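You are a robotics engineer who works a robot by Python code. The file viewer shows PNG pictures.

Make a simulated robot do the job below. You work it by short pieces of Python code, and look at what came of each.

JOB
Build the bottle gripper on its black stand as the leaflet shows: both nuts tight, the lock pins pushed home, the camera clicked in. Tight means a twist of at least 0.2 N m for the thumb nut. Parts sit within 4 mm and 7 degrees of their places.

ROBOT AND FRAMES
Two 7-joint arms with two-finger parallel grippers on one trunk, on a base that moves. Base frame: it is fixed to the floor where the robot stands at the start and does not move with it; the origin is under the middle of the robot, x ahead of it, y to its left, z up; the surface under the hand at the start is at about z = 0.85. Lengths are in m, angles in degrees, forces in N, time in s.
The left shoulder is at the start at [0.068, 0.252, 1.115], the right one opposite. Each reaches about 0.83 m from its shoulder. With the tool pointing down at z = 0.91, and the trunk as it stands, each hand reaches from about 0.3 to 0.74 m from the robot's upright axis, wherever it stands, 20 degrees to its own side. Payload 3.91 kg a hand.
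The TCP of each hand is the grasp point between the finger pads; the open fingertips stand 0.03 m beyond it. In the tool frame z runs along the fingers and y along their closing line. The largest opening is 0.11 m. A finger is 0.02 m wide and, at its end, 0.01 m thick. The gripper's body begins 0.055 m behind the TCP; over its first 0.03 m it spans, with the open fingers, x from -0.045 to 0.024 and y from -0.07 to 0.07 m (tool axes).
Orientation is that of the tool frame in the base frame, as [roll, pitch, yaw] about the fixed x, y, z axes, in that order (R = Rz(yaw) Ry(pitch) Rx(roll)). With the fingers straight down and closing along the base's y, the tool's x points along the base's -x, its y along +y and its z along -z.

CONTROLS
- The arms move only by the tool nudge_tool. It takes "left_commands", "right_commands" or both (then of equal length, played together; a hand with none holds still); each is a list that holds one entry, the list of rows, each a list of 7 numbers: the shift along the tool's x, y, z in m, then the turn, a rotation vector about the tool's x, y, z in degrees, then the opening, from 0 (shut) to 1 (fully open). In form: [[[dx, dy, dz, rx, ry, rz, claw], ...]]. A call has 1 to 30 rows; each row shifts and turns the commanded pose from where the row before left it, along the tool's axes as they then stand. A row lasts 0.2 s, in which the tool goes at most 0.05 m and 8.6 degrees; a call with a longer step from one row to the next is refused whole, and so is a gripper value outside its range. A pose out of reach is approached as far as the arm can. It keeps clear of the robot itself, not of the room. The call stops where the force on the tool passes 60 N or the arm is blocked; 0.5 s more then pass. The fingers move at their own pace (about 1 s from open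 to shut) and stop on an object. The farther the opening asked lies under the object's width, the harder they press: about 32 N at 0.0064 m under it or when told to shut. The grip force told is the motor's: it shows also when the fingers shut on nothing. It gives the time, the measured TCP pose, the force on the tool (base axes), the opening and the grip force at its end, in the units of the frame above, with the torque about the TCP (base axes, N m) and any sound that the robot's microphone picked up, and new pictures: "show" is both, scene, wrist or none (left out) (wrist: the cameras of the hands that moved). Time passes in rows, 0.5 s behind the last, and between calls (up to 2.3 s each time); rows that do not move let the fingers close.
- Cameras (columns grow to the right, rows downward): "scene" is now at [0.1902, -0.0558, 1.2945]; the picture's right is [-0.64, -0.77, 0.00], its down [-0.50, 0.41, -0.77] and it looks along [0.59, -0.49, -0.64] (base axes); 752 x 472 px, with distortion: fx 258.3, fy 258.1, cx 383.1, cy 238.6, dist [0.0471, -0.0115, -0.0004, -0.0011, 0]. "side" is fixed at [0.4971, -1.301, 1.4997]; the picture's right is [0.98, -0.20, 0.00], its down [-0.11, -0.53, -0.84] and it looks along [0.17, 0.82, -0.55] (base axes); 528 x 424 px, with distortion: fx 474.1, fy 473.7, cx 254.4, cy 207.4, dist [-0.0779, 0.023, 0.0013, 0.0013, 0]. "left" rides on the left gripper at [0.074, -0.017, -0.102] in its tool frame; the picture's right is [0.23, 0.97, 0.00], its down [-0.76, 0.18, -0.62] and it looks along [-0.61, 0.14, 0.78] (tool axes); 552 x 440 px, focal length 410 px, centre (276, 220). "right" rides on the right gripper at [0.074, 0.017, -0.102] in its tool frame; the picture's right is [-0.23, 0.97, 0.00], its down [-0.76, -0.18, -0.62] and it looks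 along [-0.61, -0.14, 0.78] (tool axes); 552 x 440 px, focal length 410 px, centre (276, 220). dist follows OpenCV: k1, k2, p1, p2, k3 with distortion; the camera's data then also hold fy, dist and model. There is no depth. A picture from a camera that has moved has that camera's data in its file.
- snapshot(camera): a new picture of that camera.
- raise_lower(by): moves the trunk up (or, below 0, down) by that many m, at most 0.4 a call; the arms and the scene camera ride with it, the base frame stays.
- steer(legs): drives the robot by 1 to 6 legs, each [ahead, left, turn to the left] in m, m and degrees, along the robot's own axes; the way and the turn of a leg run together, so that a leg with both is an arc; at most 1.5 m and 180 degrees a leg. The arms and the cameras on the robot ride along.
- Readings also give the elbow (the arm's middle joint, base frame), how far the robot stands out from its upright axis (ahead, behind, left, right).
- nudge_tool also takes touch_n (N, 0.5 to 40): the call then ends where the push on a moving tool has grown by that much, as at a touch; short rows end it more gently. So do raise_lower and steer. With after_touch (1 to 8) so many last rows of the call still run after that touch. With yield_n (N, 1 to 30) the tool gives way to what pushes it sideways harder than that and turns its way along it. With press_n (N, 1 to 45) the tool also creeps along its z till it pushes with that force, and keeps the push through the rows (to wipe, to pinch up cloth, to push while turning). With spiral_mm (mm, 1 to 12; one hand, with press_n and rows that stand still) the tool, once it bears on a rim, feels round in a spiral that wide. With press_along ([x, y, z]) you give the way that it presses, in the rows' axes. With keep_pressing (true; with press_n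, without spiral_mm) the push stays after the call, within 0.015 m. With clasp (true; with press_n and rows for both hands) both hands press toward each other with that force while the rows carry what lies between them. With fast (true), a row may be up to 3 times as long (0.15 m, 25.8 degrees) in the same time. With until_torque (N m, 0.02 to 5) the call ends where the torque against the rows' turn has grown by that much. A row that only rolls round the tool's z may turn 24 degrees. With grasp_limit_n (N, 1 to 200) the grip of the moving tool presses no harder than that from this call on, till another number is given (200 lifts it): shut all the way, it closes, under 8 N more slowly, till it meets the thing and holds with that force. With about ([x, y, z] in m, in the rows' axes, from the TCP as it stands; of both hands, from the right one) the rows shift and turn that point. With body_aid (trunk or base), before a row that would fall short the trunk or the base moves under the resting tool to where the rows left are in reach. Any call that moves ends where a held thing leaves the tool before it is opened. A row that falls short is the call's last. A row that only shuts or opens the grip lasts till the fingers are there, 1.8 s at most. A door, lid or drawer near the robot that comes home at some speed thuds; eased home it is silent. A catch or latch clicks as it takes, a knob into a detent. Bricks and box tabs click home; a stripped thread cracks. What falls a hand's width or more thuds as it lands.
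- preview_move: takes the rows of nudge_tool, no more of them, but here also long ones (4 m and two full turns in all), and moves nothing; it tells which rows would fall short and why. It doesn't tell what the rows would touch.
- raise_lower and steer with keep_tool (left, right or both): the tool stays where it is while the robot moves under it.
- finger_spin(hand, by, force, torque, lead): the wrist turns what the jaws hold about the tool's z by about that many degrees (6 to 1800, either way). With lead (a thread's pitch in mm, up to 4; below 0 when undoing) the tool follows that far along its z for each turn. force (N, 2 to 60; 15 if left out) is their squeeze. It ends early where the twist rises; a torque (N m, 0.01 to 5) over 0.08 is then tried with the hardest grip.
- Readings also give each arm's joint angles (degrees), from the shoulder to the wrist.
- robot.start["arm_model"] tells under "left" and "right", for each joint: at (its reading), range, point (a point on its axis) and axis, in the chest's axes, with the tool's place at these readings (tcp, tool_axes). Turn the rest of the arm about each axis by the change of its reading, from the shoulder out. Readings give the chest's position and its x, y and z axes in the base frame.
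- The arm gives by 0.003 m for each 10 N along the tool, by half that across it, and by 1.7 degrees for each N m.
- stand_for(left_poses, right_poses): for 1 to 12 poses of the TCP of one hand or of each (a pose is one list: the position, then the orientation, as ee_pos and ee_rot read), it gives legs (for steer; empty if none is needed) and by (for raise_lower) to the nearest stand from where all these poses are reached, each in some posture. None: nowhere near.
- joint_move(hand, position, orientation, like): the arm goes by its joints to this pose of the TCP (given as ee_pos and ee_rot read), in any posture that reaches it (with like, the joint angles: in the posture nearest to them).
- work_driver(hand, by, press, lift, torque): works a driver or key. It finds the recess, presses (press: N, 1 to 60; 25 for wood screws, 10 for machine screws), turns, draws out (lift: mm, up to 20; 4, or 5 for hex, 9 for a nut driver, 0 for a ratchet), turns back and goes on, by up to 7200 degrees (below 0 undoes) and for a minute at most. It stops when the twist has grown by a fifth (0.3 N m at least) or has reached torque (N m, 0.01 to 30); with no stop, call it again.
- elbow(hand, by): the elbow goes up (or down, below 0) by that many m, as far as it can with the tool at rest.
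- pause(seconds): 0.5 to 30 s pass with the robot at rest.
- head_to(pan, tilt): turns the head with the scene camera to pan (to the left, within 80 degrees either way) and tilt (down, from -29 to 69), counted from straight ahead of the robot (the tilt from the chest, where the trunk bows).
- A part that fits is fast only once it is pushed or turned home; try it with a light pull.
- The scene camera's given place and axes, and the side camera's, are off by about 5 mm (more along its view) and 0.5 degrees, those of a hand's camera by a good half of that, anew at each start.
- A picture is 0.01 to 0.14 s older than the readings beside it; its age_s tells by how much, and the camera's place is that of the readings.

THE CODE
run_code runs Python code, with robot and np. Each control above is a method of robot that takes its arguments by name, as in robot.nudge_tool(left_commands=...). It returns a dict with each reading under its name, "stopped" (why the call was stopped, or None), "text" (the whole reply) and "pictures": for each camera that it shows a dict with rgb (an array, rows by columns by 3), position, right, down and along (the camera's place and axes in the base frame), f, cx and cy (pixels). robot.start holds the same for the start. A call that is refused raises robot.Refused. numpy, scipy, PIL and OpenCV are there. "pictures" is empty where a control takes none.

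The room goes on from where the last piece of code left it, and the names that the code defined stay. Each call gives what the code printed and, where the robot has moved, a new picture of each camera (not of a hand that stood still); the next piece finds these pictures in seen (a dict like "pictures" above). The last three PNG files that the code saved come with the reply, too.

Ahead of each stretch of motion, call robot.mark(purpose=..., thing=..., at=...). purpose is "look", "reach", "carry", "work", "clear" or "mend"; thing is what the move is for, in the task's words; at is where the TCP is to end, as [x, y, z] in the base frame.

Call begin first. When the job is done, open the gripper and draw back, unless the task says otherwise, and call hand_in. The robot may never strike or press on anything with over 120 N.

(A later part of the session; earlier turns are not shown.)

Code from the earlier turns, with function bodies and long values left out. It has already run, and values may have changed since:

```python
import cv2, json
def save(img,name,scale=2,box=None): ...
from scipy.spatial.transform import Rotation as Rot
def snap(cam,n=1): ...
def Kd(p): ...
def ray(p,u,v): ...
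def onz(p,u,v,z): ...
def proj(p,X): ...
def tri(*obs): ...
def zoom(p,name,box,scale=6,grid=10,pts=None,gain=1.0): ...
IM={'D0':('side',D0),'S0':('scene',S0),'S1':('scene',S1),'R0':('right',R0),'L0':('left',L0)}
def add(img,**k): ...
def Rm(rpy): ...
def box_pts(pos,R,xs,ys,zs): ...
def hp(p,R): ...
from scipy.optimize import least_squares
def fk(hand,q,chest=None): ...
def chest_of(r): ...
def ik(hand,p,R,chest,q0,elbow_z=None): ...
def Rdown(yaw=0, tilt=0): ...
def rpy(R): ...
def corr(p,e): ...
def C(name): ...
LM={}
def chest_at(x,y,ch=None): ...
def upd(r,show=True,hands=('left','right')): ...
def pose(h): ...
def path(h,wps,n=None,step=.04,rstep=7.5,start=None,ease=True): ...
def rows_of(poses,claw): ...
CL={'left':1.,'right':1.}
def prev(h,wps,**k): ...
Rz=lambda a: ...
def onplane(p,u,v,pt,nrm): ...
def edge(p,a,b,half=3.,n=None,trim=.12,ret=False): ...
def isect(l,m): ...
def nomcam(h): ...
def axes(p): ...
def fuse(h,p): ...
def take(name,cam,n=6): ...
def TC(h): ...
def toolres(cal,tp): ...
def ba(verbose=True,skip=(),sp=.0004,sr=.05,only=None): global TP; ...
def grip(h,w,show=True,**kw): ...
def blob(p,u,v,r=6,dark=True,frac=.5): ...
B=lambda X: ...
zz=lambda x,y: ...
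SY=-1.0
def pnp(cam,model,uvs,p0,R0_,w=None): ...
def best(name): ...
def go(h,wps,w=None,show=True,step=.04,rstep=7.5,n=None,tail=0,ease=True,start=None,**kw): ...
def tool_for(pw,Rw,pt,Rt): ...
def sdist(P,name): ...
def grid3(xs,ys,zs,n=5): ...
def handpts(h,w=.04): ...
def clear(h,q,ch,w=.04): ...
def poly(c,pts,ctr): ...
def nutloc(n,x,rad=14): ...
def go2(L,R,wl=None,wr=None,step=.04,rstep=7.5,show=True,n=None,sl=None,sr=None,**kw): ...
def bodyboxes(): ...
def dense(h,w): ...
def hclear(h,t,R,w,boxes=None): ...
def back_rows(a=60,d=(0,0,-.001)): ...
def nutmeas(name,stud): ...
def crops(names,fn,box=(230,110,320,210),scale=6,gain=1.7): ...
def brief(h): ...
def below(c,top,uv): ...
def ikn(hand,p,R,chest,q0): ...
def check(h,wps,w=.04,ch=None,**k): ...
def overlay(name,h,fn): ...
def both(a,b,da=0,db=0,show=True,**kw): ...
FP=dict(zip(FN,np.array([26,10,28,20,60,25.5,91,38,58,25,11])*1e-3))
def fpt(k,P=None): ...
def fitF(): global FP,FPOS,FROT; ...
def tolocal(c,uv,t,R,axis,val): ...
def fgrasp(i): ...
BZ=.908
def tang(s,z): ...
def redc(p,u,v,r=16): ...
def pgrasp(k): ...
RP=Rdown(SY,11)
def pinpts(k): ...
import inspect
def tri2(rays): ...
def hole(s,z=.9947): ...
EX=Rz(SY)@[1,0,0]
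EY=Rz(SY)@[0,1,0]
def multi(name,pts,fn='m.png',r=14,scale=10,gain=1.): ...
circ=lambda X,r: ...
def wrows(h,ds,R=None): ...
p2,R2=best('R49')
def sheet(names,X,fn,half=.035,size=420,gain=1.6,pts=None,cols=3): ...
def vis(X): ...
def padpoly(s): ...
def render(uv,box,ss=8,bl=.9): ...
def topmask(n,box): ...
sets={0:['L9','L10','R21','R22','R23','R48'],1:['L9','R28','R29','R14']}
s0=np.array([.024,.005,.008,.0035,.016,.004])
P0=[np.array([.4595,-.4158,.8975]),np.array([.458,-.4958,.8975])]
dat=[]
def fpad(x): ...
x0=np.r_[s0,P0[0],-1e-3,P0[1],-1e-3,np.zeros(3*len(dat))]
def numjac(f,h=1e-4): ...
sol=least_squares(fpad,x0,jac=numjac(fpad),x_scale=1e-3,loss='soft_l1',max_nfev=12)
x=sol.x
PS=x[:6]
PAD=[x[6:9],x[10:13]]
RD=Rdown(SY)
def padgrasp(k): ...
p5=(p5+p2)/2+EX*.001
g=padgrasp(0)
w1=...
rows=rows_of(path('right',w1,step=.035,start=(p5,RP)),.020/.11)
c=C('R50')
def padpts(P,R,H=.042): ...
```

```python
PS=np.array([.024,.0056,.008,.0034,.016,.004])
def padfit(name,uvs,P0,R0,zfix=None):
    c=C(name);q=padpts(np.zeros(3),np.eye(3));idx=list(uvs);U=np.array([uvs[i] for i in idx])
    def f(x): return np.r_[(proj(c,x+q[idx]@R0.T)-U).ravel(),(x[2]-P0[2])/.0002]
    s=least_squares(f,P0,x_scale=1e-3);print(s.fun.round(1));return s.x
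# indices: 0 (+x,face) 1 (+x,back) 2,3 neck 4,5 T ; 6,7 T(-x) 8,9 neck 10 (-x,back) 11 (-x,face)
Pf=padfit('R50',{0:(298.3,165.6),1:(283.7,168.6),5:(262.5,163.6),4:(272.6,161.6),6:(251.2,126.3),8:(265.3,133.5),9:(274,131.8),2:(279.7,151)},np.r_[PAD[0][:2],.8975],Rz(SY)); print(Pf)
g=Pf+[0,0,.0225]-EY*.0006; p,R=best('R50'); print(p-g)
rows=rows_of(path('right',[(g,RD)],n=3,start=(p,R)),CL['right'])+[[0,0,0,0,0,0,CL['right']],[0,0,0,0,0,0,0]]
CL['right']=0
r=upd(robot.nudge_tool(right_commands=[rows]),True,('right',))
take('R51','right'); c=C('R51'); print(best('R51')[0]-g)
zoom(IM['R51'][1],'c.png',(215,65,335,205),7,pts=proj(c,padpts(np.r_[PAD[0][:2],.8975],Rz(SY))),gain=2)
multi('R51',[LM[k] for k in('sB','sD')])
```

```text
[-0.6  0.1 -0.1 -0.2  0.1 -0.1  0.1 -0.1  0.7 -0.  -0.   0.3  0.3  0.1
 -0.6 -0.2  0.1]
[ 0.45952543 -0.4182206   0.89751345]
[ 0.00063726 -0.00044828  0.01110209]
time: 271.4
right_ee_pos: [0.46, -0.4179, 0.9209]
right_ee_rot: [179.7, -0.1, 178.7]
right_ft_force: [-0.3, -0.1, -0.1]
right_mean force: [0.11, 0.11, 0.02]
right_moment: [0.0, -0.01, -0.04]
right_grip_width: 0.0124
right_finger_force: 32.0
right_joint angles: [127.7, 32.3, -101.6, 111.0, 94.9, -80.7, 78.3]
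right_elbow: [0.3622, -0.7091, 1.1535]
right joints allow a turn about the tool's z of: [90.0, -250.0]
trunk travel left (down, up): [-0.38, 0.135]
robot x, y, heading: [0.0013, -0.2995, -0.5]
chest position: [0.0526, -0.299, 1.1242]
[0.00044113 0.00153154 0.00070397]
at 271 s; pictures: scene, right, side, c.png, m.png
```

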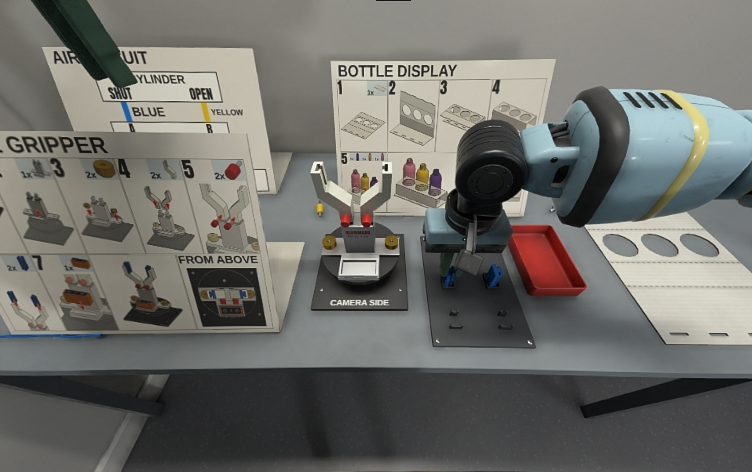

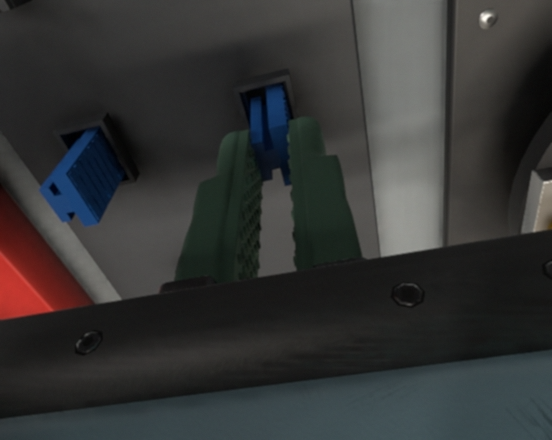

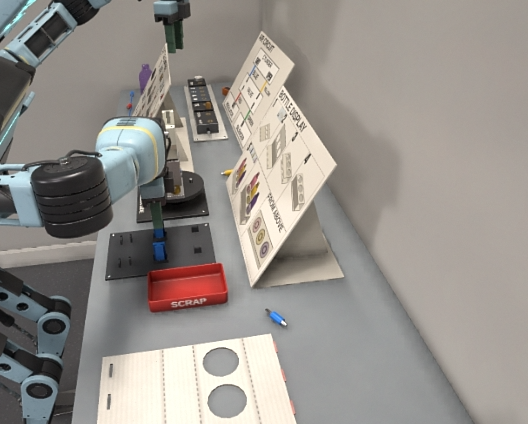

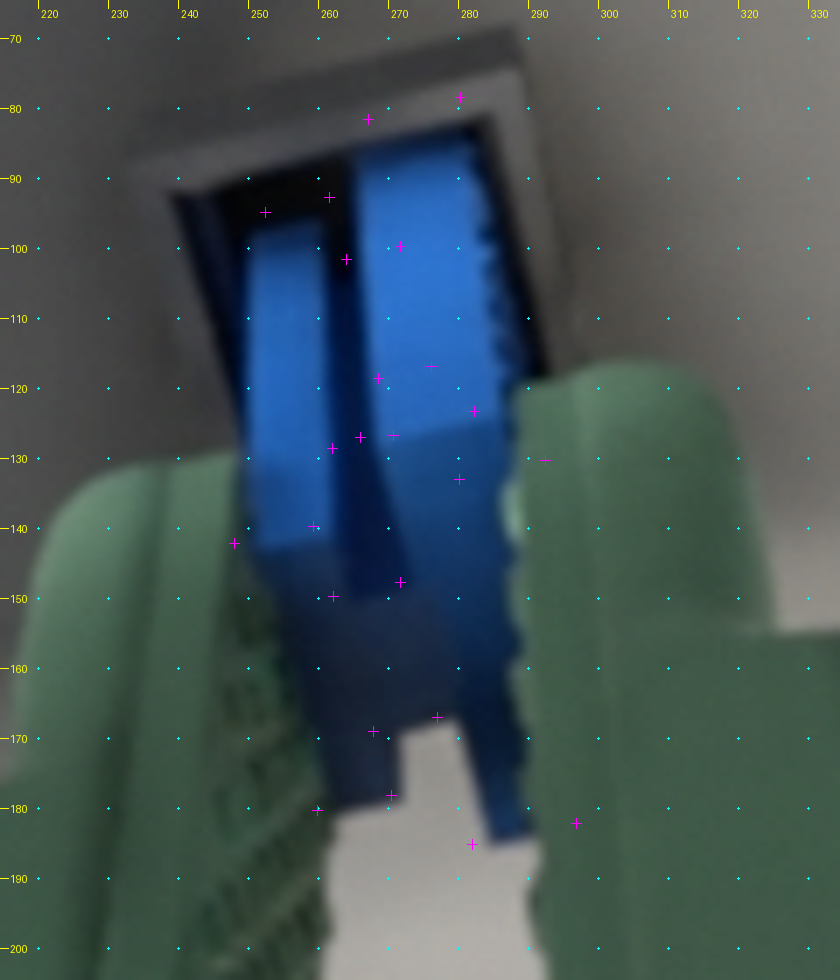

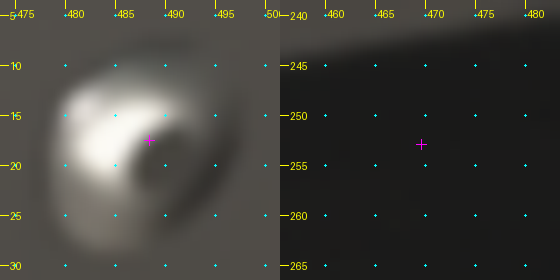

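```python
p,R=best('R51')
Pf=padfit('R51',{1:(284.3,185.8),5:(262.5,180.8),4:(272.6,179),6:(250.7,143),8:(264.5,150.3),9:(273.6,148.3),2:(279.7,167.3),10:(268.3,128)},np.r_[PAD[0][:2],.8975],Rz(SY))
pt0=R.T@(Pf-p); print(Pf,pt0)
def slot(s,lean=.002,z=1.075): return tang(s,z-BZ)+EY*s*(.022+lean)
tg=slot(-1)+[0,0,.007+.042]-RD@pt0; print(tg)
robot.mark(purpose='carry',thing='blue pad',at=(tg-[0,0,.038]).round(4).tolist())
w1=[(p+[0,0,.018],RD),(p+[.002,.003,.06],RD),(np.array([.478,-.385,1.10]),RD),(tg+[-.008,-.035,.008],RD),(tg+[0,-.002,.004],RD),(tg,RD)]
prev('right',w1); check('right',w1,.013)
for q_,_ in path('right',w1,start=(p,R)): print(q_.round(3))
```

```text
[-0.1 -0.1 -0.3  0.1  0.2 -0.3 -0.3 -0.1  0.1  0.2  0.5  0.1 -0.4  0.4
  0.2 -0.2 -0. ]
[ 0.46011429 -0.41628677  0.89749648] [-0.00015991  0.00088249  0.02322579]
[ 0.50679507 -0.30013528  1.14722579]
10 every row is in reach
[ 144.     7.1  -87.5   72.3  112.8 -102.6   68.8] 0 [ 0.369 -0.565  1.259] {'upper': (0.324, 'disp', (0.46, -0.417, 0.939)), 'elbow': (0.302, 'disp', (0.46, -0.417, 0.939)), 'fore': (0.23, 'grip', (0.507, -0.3, 1.147)), 'bulge': (0.238, 'disp', (0.46, -0.417, 0.939)), 'wrist': (0.184, 'grip', (0.507, -0.3, 1.147)), 'hand': (0.14, 'grip', (0.507, -0.3, 1.147))}
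[ 0.46  -0.417  0.921]
[ 0.46  -0.417  0.938]
[ 0.461 -0.415  0.974]
[ 0.464 -0.411  1.009]
[ 0.468 -0.403  1.044]
[ 0.474 -0.394  1.077]
[ 0.48 -0.38  1.11]
[ 0.489 -0.362  1.139]
[ 0.499 -0.334  1.155]
[ 0.506 -0.31   1.153]
[ 0.507 -0.3    1.147]
at 271 s; pictures: scene, side
```

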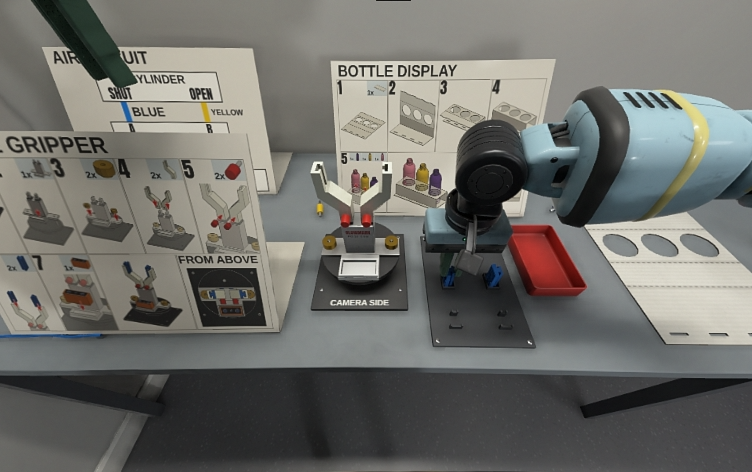

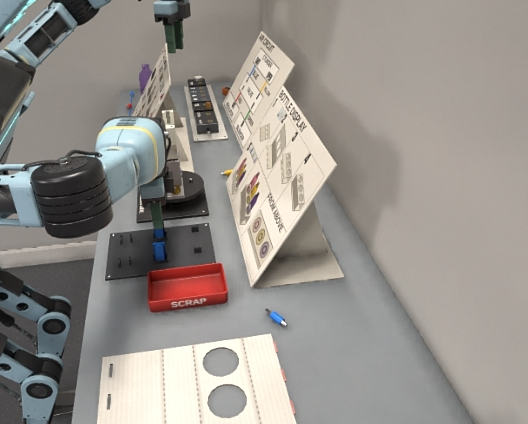

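```python
r=go('right',w1,start='R51',step=.035,tail=1)
take('R52','right'); take('S12','scene'); take('D6','side')
c=C('R52'); p,R=best('R52'); print(p-tg)
def ftop(s,lean=.002,z=1.075,dx=0):
    # top outline of a finger: outer corners, neck and T-slot
    h=[(.013,.035),(.013,.0223),(.0043,.0223),(.0043,.025),(.0083,.025),(.0083,.0296)]
    return np.array([tang(s,z-BZ)+EX*(x*k+dx)+EY*s*(y+lean) for k in(1,-1) for x,y in h])
Rp=R@RD.T@Rz(SY)
zoom(IM['R52'][1],'c.png',(215,45,335,195),7,pts=None,gain=1.3)
zoom(IM['R52'][1],'b.png',(215,45,335,195),7,pts=proj(c,np.vstack([padpts(p+R@pt0,Rp),ftop(-1)])),gain=1.3)
sheet(['S12','D6'],slot(-1)+[0,0,.005],'a.png',half=.04,size=560,cols=2,gain=1.1,pts=np.vstack([padpts(p+R@pt0,Rp)[[12,13,17,18,22,23]],ftop(-1)[[0,1,6,7]]]))
```

```text
time: 274.0
right_ee_pos: [0.5062, -0.3001, 1.1451]
right_ee_rot: [-179.8, 0.0, 179.2]
right_ft_force: [-0.2, -0.3, -1.1]
right_moment: [-0.02, -0.04, -0.01]
right_grip_width: 0.0123
right_finger_force: 32.1
right_joint angles: [144.5, 7.2, -88.8, 72.9, 113.5, -101.6, 68.7]
right_elbow: [0.3686, -0.5675, 1.2636]
right joints allow a turn about the tool's z of: [120.0, -240.0]
trunk travel left (down, up): [-0.38, 0.135]
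robot x, y, heading: [0.0013, -0.2996, -0.5]
chest position: [0.0529, -0.2992, 1.1264]
[ 3.78052805e-05  1.19659248e-04 -2.13002435e-03]
at 274 s; pictures: scene, right, side, c.png, b.png, a.png
```

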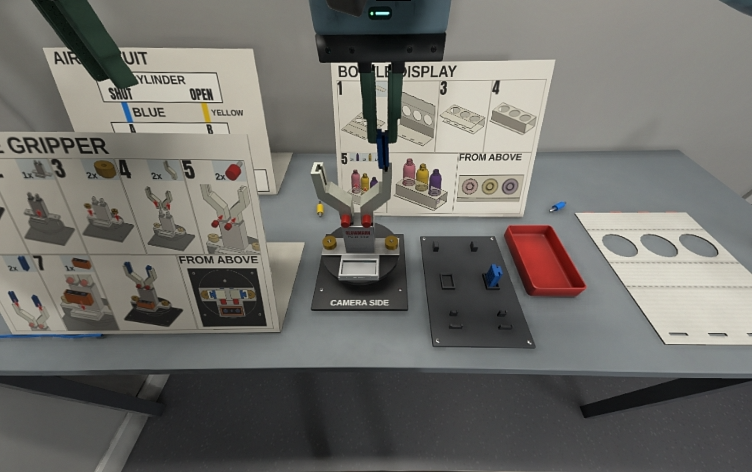

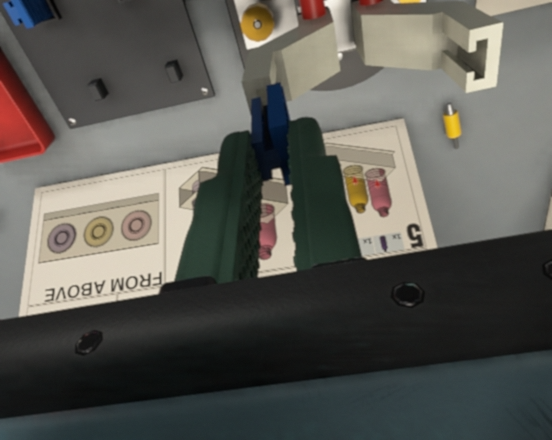

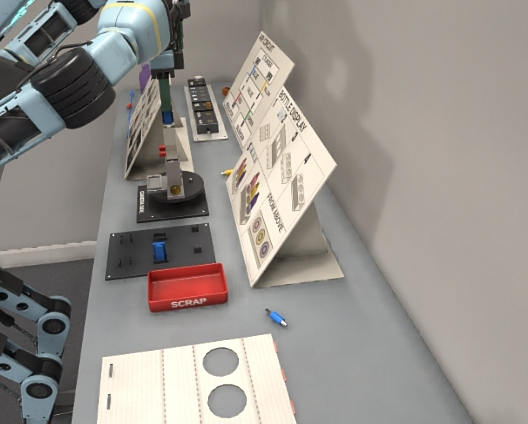

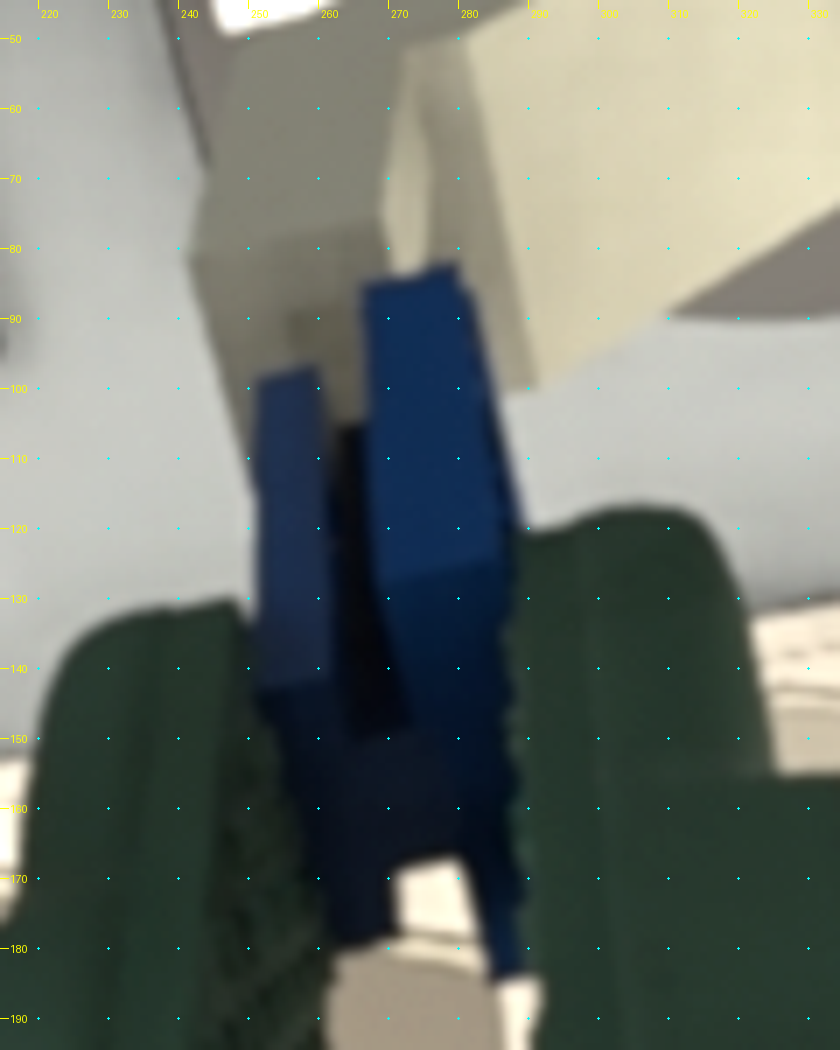

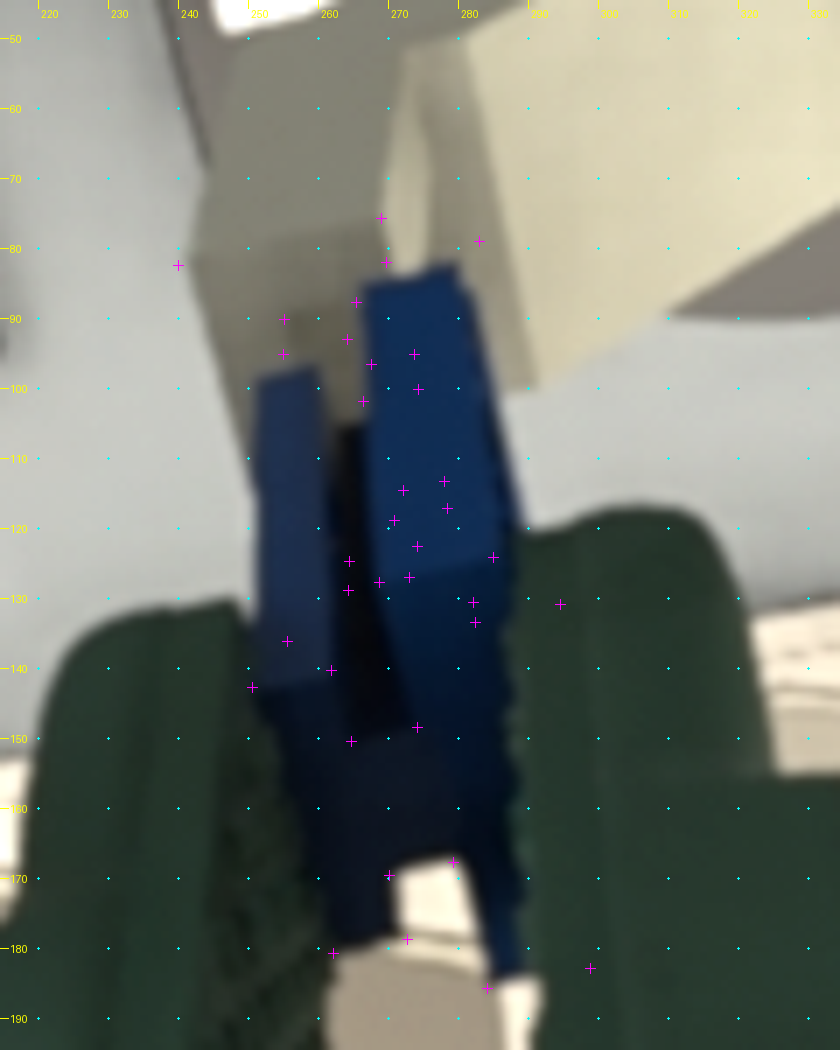

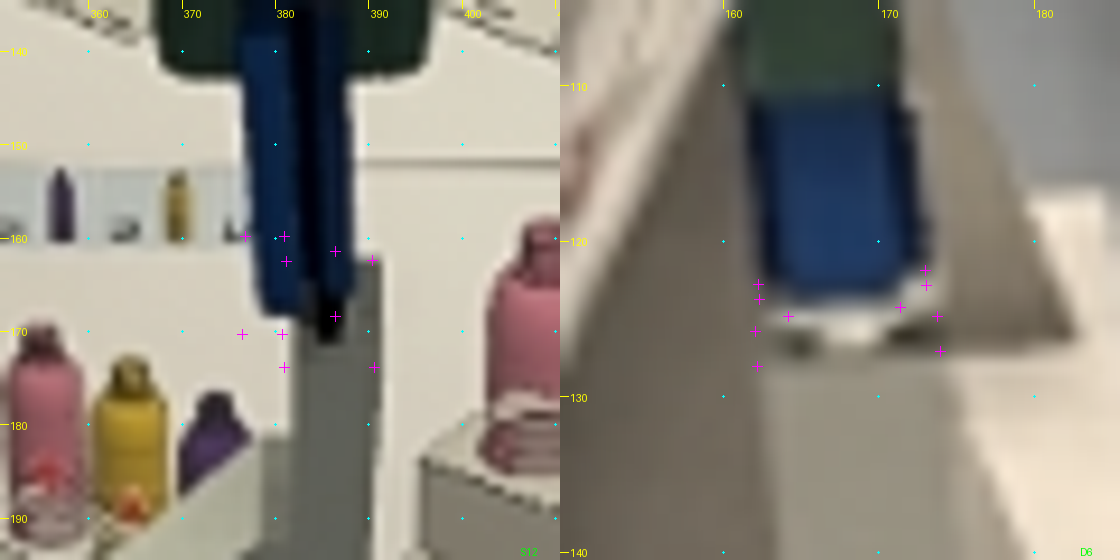

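```python
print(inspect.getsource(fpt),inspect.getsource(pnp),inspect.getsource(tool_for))
multi('R52',[LM[k] for k in('studR','tC')])
zoom(IM['R52'][1],'c.png',(225,0,365,125),8,pts=None,gain=1.2)
zoom(IM['R52'][1],'b.png',(400,0,520,105),9,pts=proj(c,ftop(1)),gain=1.0)
```

```text
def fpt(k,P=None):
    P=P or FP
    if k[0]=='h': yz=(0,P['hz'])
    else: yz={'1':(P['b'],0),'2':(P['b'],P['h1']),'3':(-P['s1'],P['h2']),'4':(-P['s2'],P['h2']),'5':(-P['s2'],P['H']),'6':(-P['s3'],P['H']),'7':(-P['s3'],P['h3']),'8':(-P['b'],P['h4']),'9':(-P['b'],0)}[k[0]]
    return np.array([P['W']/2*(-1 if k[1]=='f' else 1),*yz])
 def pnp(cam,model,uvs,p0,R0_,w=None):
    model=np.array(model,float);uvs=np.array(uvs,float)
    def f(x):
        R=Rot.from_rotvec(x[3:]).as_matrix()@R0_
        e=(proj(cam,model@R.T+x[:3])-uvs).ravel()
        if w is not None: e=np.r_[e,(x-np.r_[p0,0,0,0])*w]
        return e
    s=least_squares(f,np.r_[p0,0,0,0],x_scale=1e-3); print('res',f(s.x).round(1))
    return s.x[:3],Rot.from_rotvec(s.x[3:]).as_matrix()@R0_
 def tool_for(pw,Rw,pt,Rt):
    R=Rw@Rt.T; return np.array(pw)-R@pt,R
at 274 s; pictures: m.png, c.png, b.png
```

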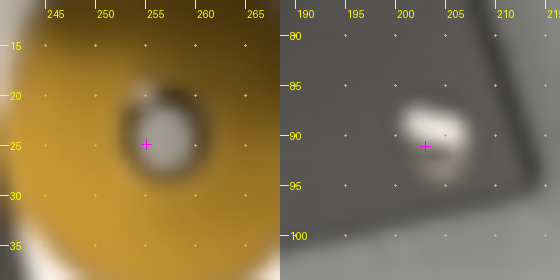

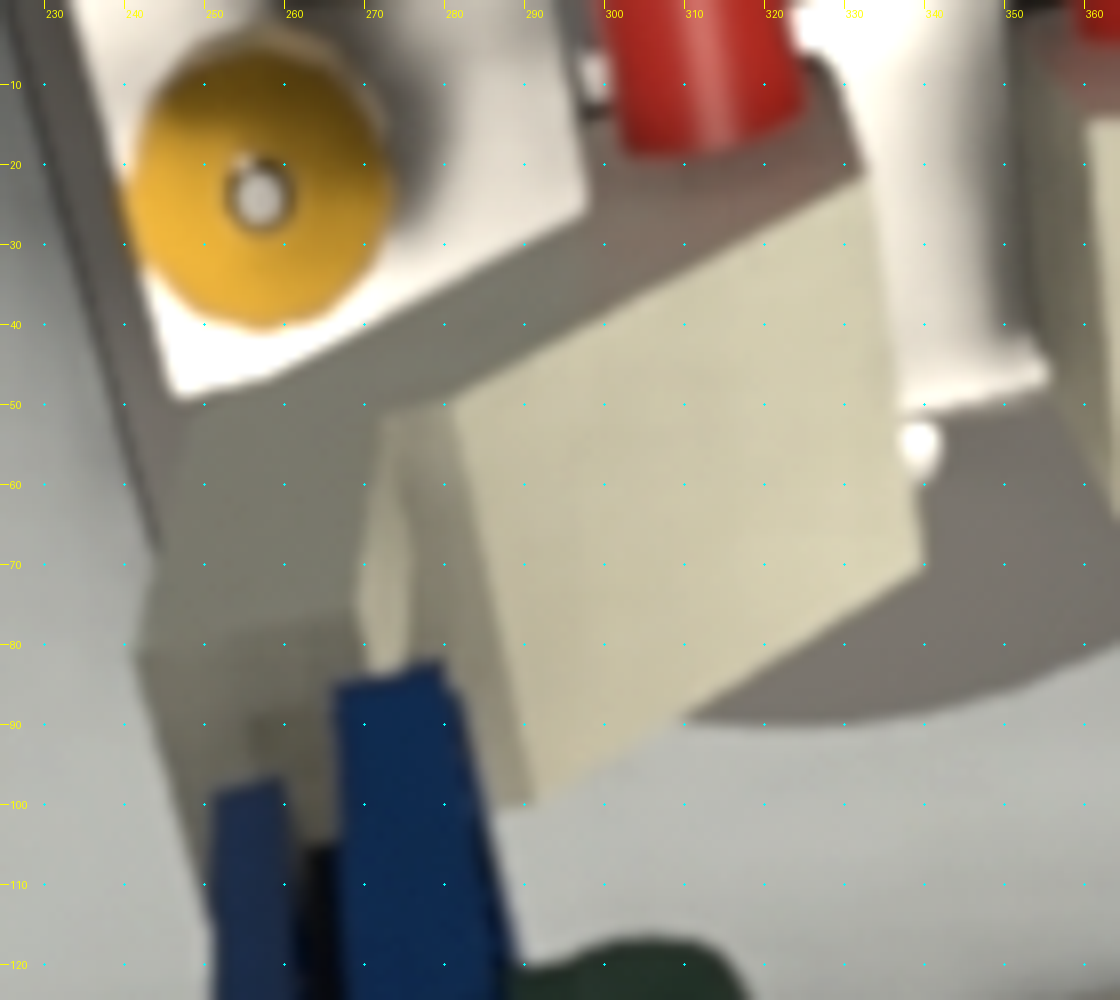

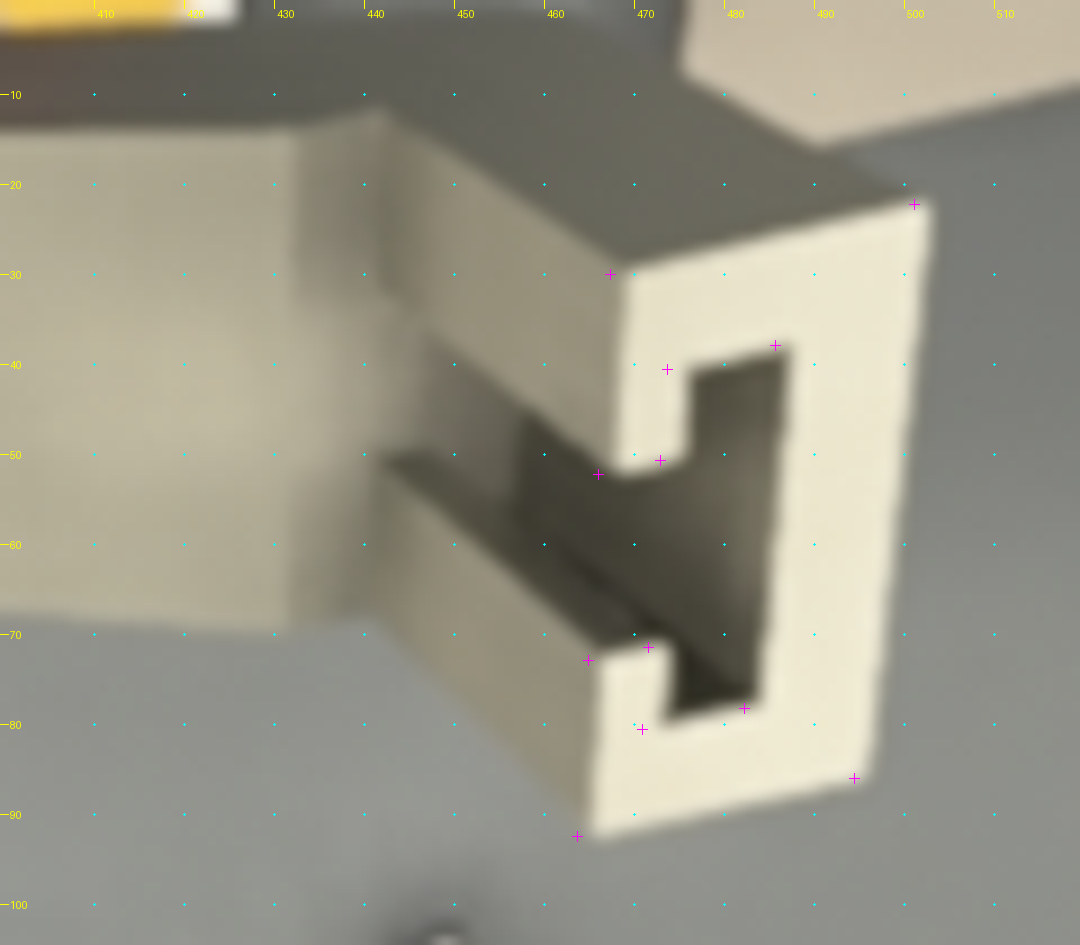

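```python
add('R52',studR=(257,24.3),tC=(204.3,91.0)); ba(False)
c=C('R52'); p,R=best('R52')
fo={'6f':(241.3,81.3),'5f':(269,75.8),'4f':(272.2,51.3),'3f':(281,49.6),'3b':(291.6,100.2),'2f':(332.7,21.3),'2b':(340,70.7),'8f':(297.7,26),'1f':(327.5,6.7),'9f':(297.3,14.6)}
mod=[fpt(k) for k in fo]+[[-.0083,-.0296,FP['H']]]; uv=list(fo.values())+[(255.5,89.2)]
wpr=np.r_[[.5/.0004]*3,.5/np.radians([3,1.5,1])]
fRp,fRR=pnp(c,mod,uv,tang(-1,.9833-BZ),Rz(SY),w=wpr); print(fRp-tang(-1,.9833-BZ),rpy(fRR))
fl={'6b':(503,21.7),'5b':(469,29.3),'5f':(465,92.7),'6f':(496,86),'4b':(442,12),'3b':(432,14),'3f':(431.3,69.8),'4f':(441,68),'2b':(360.3,14.5)}
Hh=FP['H'];mod=[fpt(k) for k in fl]; uv=list(fl.values())
fLp,fLR=pnp(c,mod,uv,tang(1,.9833-BZ),Rz(SY+180),w=wpr); print(fLp-tang(1,.9833-BZ),rpy(Rz(180).T@fLR))
for u_ in[(487.3,38),(476,40.5),(475.8,50.8),(467.7,52.6),(466.3,72.3),(474,70.7),(473.3,80.3),(483.8,77.9)]:
    X=onplane(c,*u_,fLp+fLR@[0,0,Hh],fLR[:,2]); print(((fLR.T@(X-fLp))*1e3).round(2))
# pad
top={1:(284.3,185.8),5:(262.5,180.8),4:(272.6,179),6:(250.7,143),8:(264.5,150.3),9:(273.6,148.3),2:(279.7,167.3),10:(268.3,128),7:(261.9,141.4),11:(285.6,124.2)}
bot={22:(266,85.2),23:(279.8,82.0),18:(251,98.6),19:(260,96.6)}
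def padfit2(name,obs,pt,H=None):
    c=C(name);p,R=best(name);idx=list(obs);U=np.array([obs[i] for i in idx]);R0=RD.T@Rz(SY)
    def f(x):
        q=padpts(p+R@x[:3],R@Rot.from_rotvec(x[3:6]).as_matrix()@R0,x[6])
        return np.r_[(proj(c,q[idx])-U).ravel()/.35,(x[2]-pt[2])/.0004,x[4]/np.radians(.5 if H is None else 3),x[5]/np.radians(1),(x[6]-(H or .04))/(.003 if H is None else .00005)]
    s=least_squares(f,np.r_[pt,0,0,0,.04],x_scale=1e-3);x=s.x;print((s.fun*.35).round(1),'\n',(x[:3]*1e3).round(2),np.degrees(x[3:6]).round(2),x[6])
    return x[:3],Rot.from_rotvec(x[3:6]).as_matrix()@R0,x[6]
for H in(None,.040):
    pt,Rt,Hp=padfit2('R52',{**top,**bot},pt0,H)
    Tb=p+R@(pt+Rt@[0,-.0054,-Hp]); sl=fRp+fRR@[0,-.0273,Hh]
    print('T bottom - slot',(Rz(SY).T@(Tb-sl)*1e3).round(2),rpy(R@Rt))
```

```text
res [-0.8  0.1  0.3 -0.6 -0.2  0.4  0.2 -0.   0.3  0.6  0.8 -0.1 -0.3 -0.3
 -1.  -0.8  1.6  0.3 -1.   0.2  0.3  0.4  0.1 -0.3 -0.4  0.3  0.1 -0.1]
[ 6.60009127e-05 -2.07972281e-04 -3.24579316e-04] [1.57, 0.18, -1.27]
res [-0.3 -0.1  0.1  0.3  0.3 -0.1 -0.3 -0.1  0.2 -0.6 -0.  -0.1  0.2  0.6
 -0.   0.2  0.1 -0.  -0.  -0.2 -0.1 -0.2  0.1  0. ]
[-1.73663947e-05 -1.80829083e-04 -5.95192125e-05] [1.29, -0.19, -0.99]
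[  8.18 -29.75  91.85]
[  8.24 -25.37  91.85]
[  4.09 -25.59  91.85]
[  4.12 -22.38  91.85]
[ -4.1  -22.3   91.85]
[ -4.16 -25.44  91.85]
[ -8.34 -25.44  91.85]
[ -8.31 -29.76  91.85]
[-0.1 -0.2 -0.3  0.3  0.2 -0.2 -0.1  0.2  0.2  0.3  0.6  0.2 -0.3  0.4
  0.4 -0.1 -0.  -0.8 -0.6 -0.1  0.   0.1 -0.4 -0.   0.1  0.1  0.4 -0.1
 -0.   0.3 -0.  -0.2] 
 [-0.17  0.91 23.22] [ 2.24  0.45 -0.03] 0.03867105550578986
T bottom - slot [-0.53 -1.79  9.49] [-2.47, 0.5, -0.79]
[-0.1 -0.  -0.3  0.5  0.2 -0.1 -0.1  0.2  0.2  0.3  0.6  0.2 -0.3  0.4
  0.4 -0.2 -0.  -0.8 -0.6 -0.2 -0.   0.  -0.6 -0.   0.2  0.   0.4 -0.3
  0.2 -0.  -0.  -0. ] 
 [-0.34  0.86 23.5 ] [ 2.38 -0.2  -0.04] 0.03999420206769831
T bottom - slot [ 0.08 -1.98  7.91] [-2.61, -0.15, -0.77]
at 274 s; pictures: none, as the robot has not moved
```

```python
pt,Rt,Hp=padfit2('R52',{**top,**bot},pt0,.0395)
def rotx(d,ax=None): return Rot.from_rotvec(np.radians(d)*(EX if ax is None else ax)).as_matrix()
Rw=rotx(1.1)@Rz(-1.2)
sl=fRp+fRR@[0,-.0276,Hh]
Tt=pt+Rt@[0,-.0054,-Hp]
pg,Rg=tool_for(sl+Rw@[0,0,.003],Rw,Tt,Rt); print(pg-p,rpy(Rg))
r=go('right',[(pg,Rg)],start='R52',n=3,tail=1)
take('R53','right'); take('D7','side'); take('S13','scene')
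c=C('R53'); p,R=best('R53'); print(p-pg)
zoom(IM['R53'][1],'c.png',(228,40,308,130),12,pts=None,gain=1.5,grid=5)
crops(['R52','R53'],'b.png',(225,0,345,195),4.5,1.4)
zoom(IM['D7'][1],'d.png',(150,100,190,150),20,grid=5)
```

```text
[-0.1 -0.1 -0.3  0.4  0.2 -0.1 -0.1  0.2  0.2  0.4  0.6  0.2 -0.3  0.4
  0.4 -0.1 -0.  -0.8 -0.6 -0.2 -0.   0.  -0.5 -0.1  0.2  0.   0.4 -0.2
  0.2  0.  -0.  -0. ] 
 [-0.28  0.88 23.41] [ 2.33  0.06 -0.04] 0.039495292463106464
[ 2.84251006e-05 -2.45213201e-03 -5.21887202e-03] [176.57, 0.05, 178.76]
time: 275.0
right_ee_pos: [0.5065, -0.3015, 1.1412]
right_ee_rot: [176.5, 0.1, 178.8]
right_ft_force: [-1.1, 0.9, -0.4]
right_moment: [0.02, 0.02, 0.0]
right_grip_width: 0.0123
right_finger_force: 31.8
right_joint angles: [144.4, 9.7, -89.0, 75.9, 114.8, -97.8, 69.7]
right_elbow: [0.3675, -0.5835, 1.2593]
right joints allow a turn about the tool's z of: [120.0, -240.0]
trunk travel left (down, up): [-0.38, 0.135]
robot x, y, heading: [0.0013, -0.2995, -0.5]
chest position: [0.0533, -0.3002, 1.1251]
[-0.00035758  0.00177319  0.00156705]
at 275 s; pictures: scene, right, side, c.png, b.png, d.png
```

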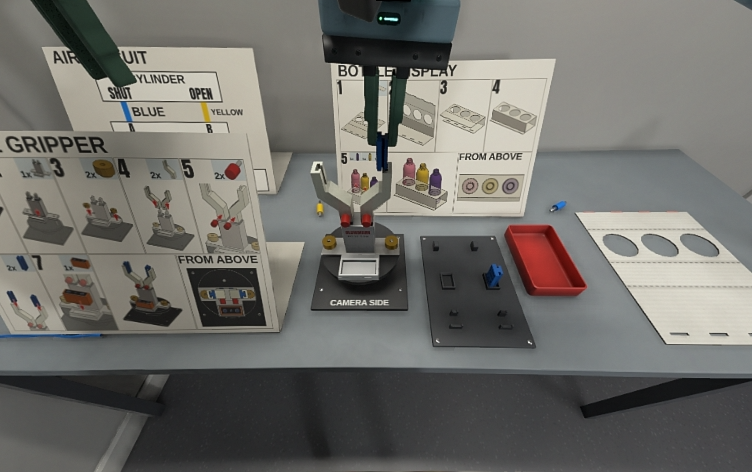

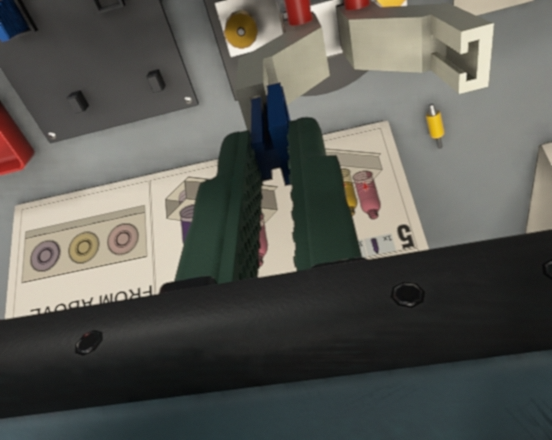

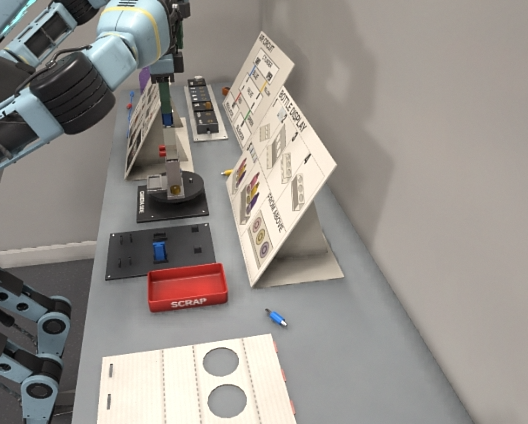

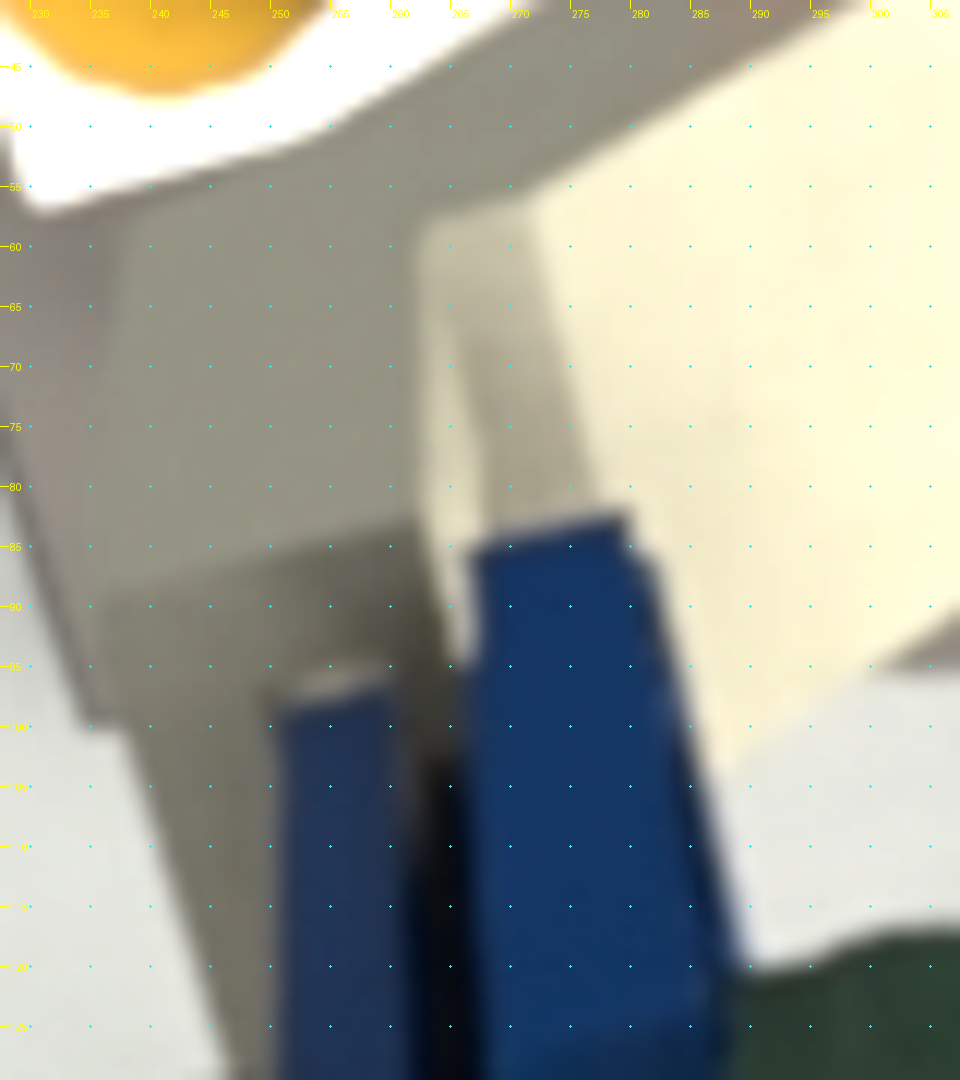

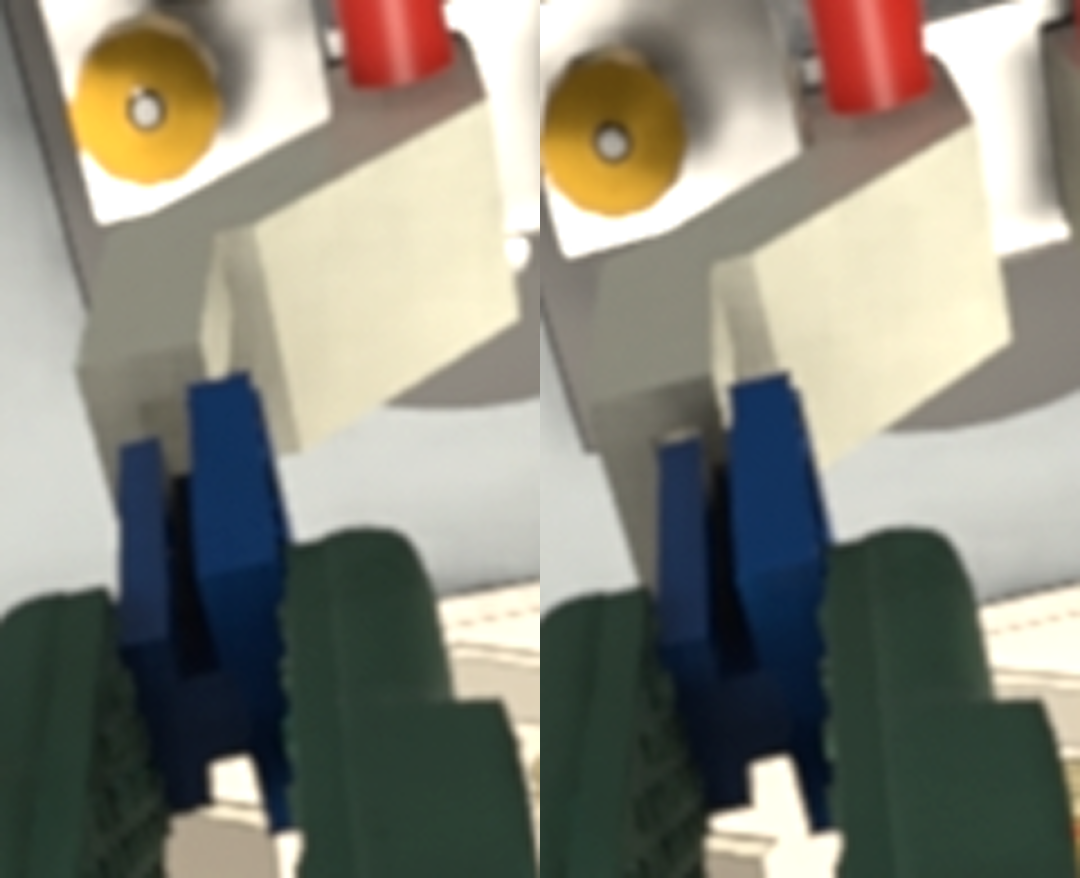

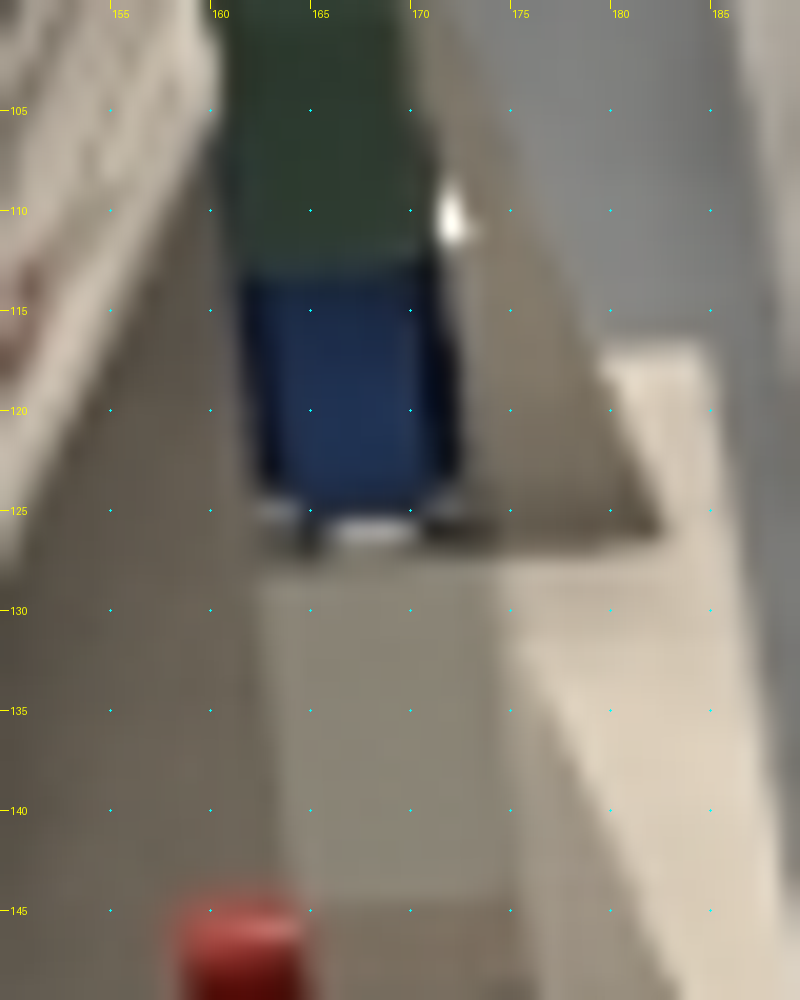

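```python
Lp=lambda k:fLp+fLR@fpt(k); Rp_=lambda k:fRp+fRR@fpt(k)
multi('R53',[Lp(k) for k in('6b','5b','5f','6f')]+[LM['studR']],r=10,scale=11)
multi('R53',[Rp_(k) for k in('6f','5f','3f','2f','2b')],fn='m2.png',r=10,scale=11,gain=1.2)
print([proj(c,Lp(k)).round(1) for k in('6b','5b','5f','6f')])
multi('R52',[Lp(k) for k in('6b','5b','5f','6f')]+[LM['studR']],fn='m3.png',r=10,scale=11)
```

```text
[array([[490. ,  21.2]]), array([[457.8,  29.9]]), array([[455.4,  92.3]]), array([[484.7,  84.7]])]
at 275 s; pictures: m.png, m2.png, m3.png
```

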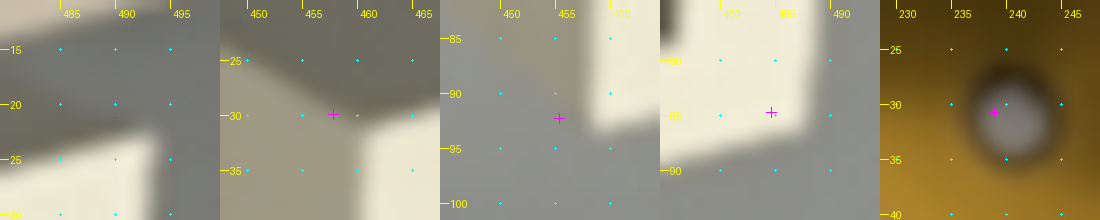

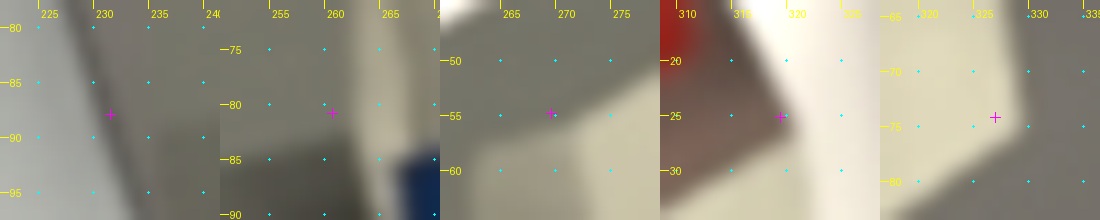

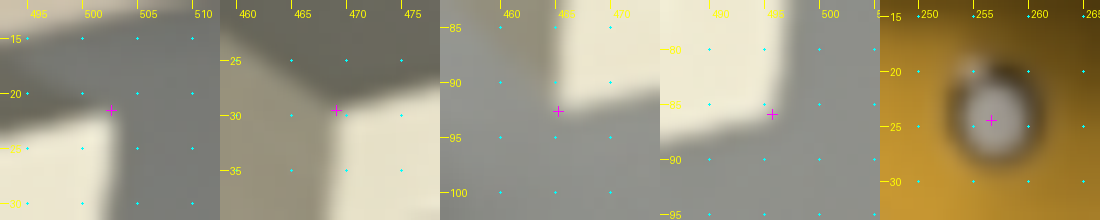

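```python
def camshift(name,X,U,sz=.0005):
    c=C(name);X=np.array(X);U=np.array(U,float)
    f=lambda d:np.r_[(proj(c,X-d)-U).ravel()/.4,d/[.001,.001,sz]]
    s=least_squares(f,np.zeros(3),x_scale=1e-3);print((s.fun*.4).round(1));return s.x
d=camshift('R53',[Lp(k) for k in('6b','5b','5f','6f')]+[LM['studR']]+[Rp_(k) for k in('6f','5f','3f','2b')],[(493.2,22.4),(460.6,31.5),(458.3,93.4),(487.8,86.2),(240.3,31.4),(234.7,89.4),(263,82.0),(271.6,56.1),(328.9,75.4)])
p,R=best('R53'); p=p+d
print(d, 'T foot - slot (slot axes)',(fRR.T@(p+R@Tt-sl)*1e3).round(2),rpy(R@Rt))
# side view: x of the plate's middle against the finger's middle
def prof(name,v,u0,u1):
    a=IM[name][1]['rgb'].astype(float)[v,u0:u1].mean(1); return a.round(0)
for v in(121,122,123): print(v,prof('D7',v,158,178))
for v in(130,131,132): print(v,prof('D7',v,158,178))
print(proj(C('D7'),[p+R@(pt+Rt@[x,0,-Hp+.006]) for x in(-.012,.012)]+[fRp+fRR@[x,y,Hh-.009] for x,y in((-.013,-.0225),(.013,-.035))]))
```

```text
[-0.1  0.2  0.2 -0.2 -0.2  0.2 -0.3 -0.1  0.1  0.1 -0.6 -0.1  0.4  0.2
  0.3 -0.1  0.2 -0.2 -0.3 -0.4 -0.5]
[-0.00064429 -0.00095579 -0.00061166] T foot - slot (slot axes) [-1.03  0.86  3.93] [1.11, 0.01, -1.2]
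121 [ 86.  88.  92.  94.  57.  26.  49.  54.  55.  54.  55.  55.  56.  29.
  24.  92. 109. 110. 109. 109.]
122 [ 88.  90.  92.  99.  65.  23.  46.  54.  54.  54.  53.  53.  54.  32.
  19.  78. 104. 109. 107. 107.]
123 [ 90.  92.  93. 100.  68.  22.  41.  53.  53.  53.  53.  52.  51.  36.
  27.  81. 101. 106. 106. 106.]
130 [ 94.  97.  97.  97. 102. 122. 131. 129. 130. 129. 128. 129. 130. 129.
 129. 127. 138. 160. 176. 181.]
131 [ 95.  96.  97.  98. 100. 121. 130. 129. 128. 128. 128. 129. 129. 129.
 129. 128. 131. 155. 176. 184.]
132 [ 96.  95.  97.  99.  97. 118. 130. 128. 128. 128. 127. 127. 128. 128.
 129. 126. 131. 159. 188. 194.]
[[161.76896242 122.05980098]
 [172.57070965 121.17688082]
 [162.67128288 129.96897146]
 [174.49238401 131.40729713]]
at 275 s; pictures: none, as the robot has not moved
```

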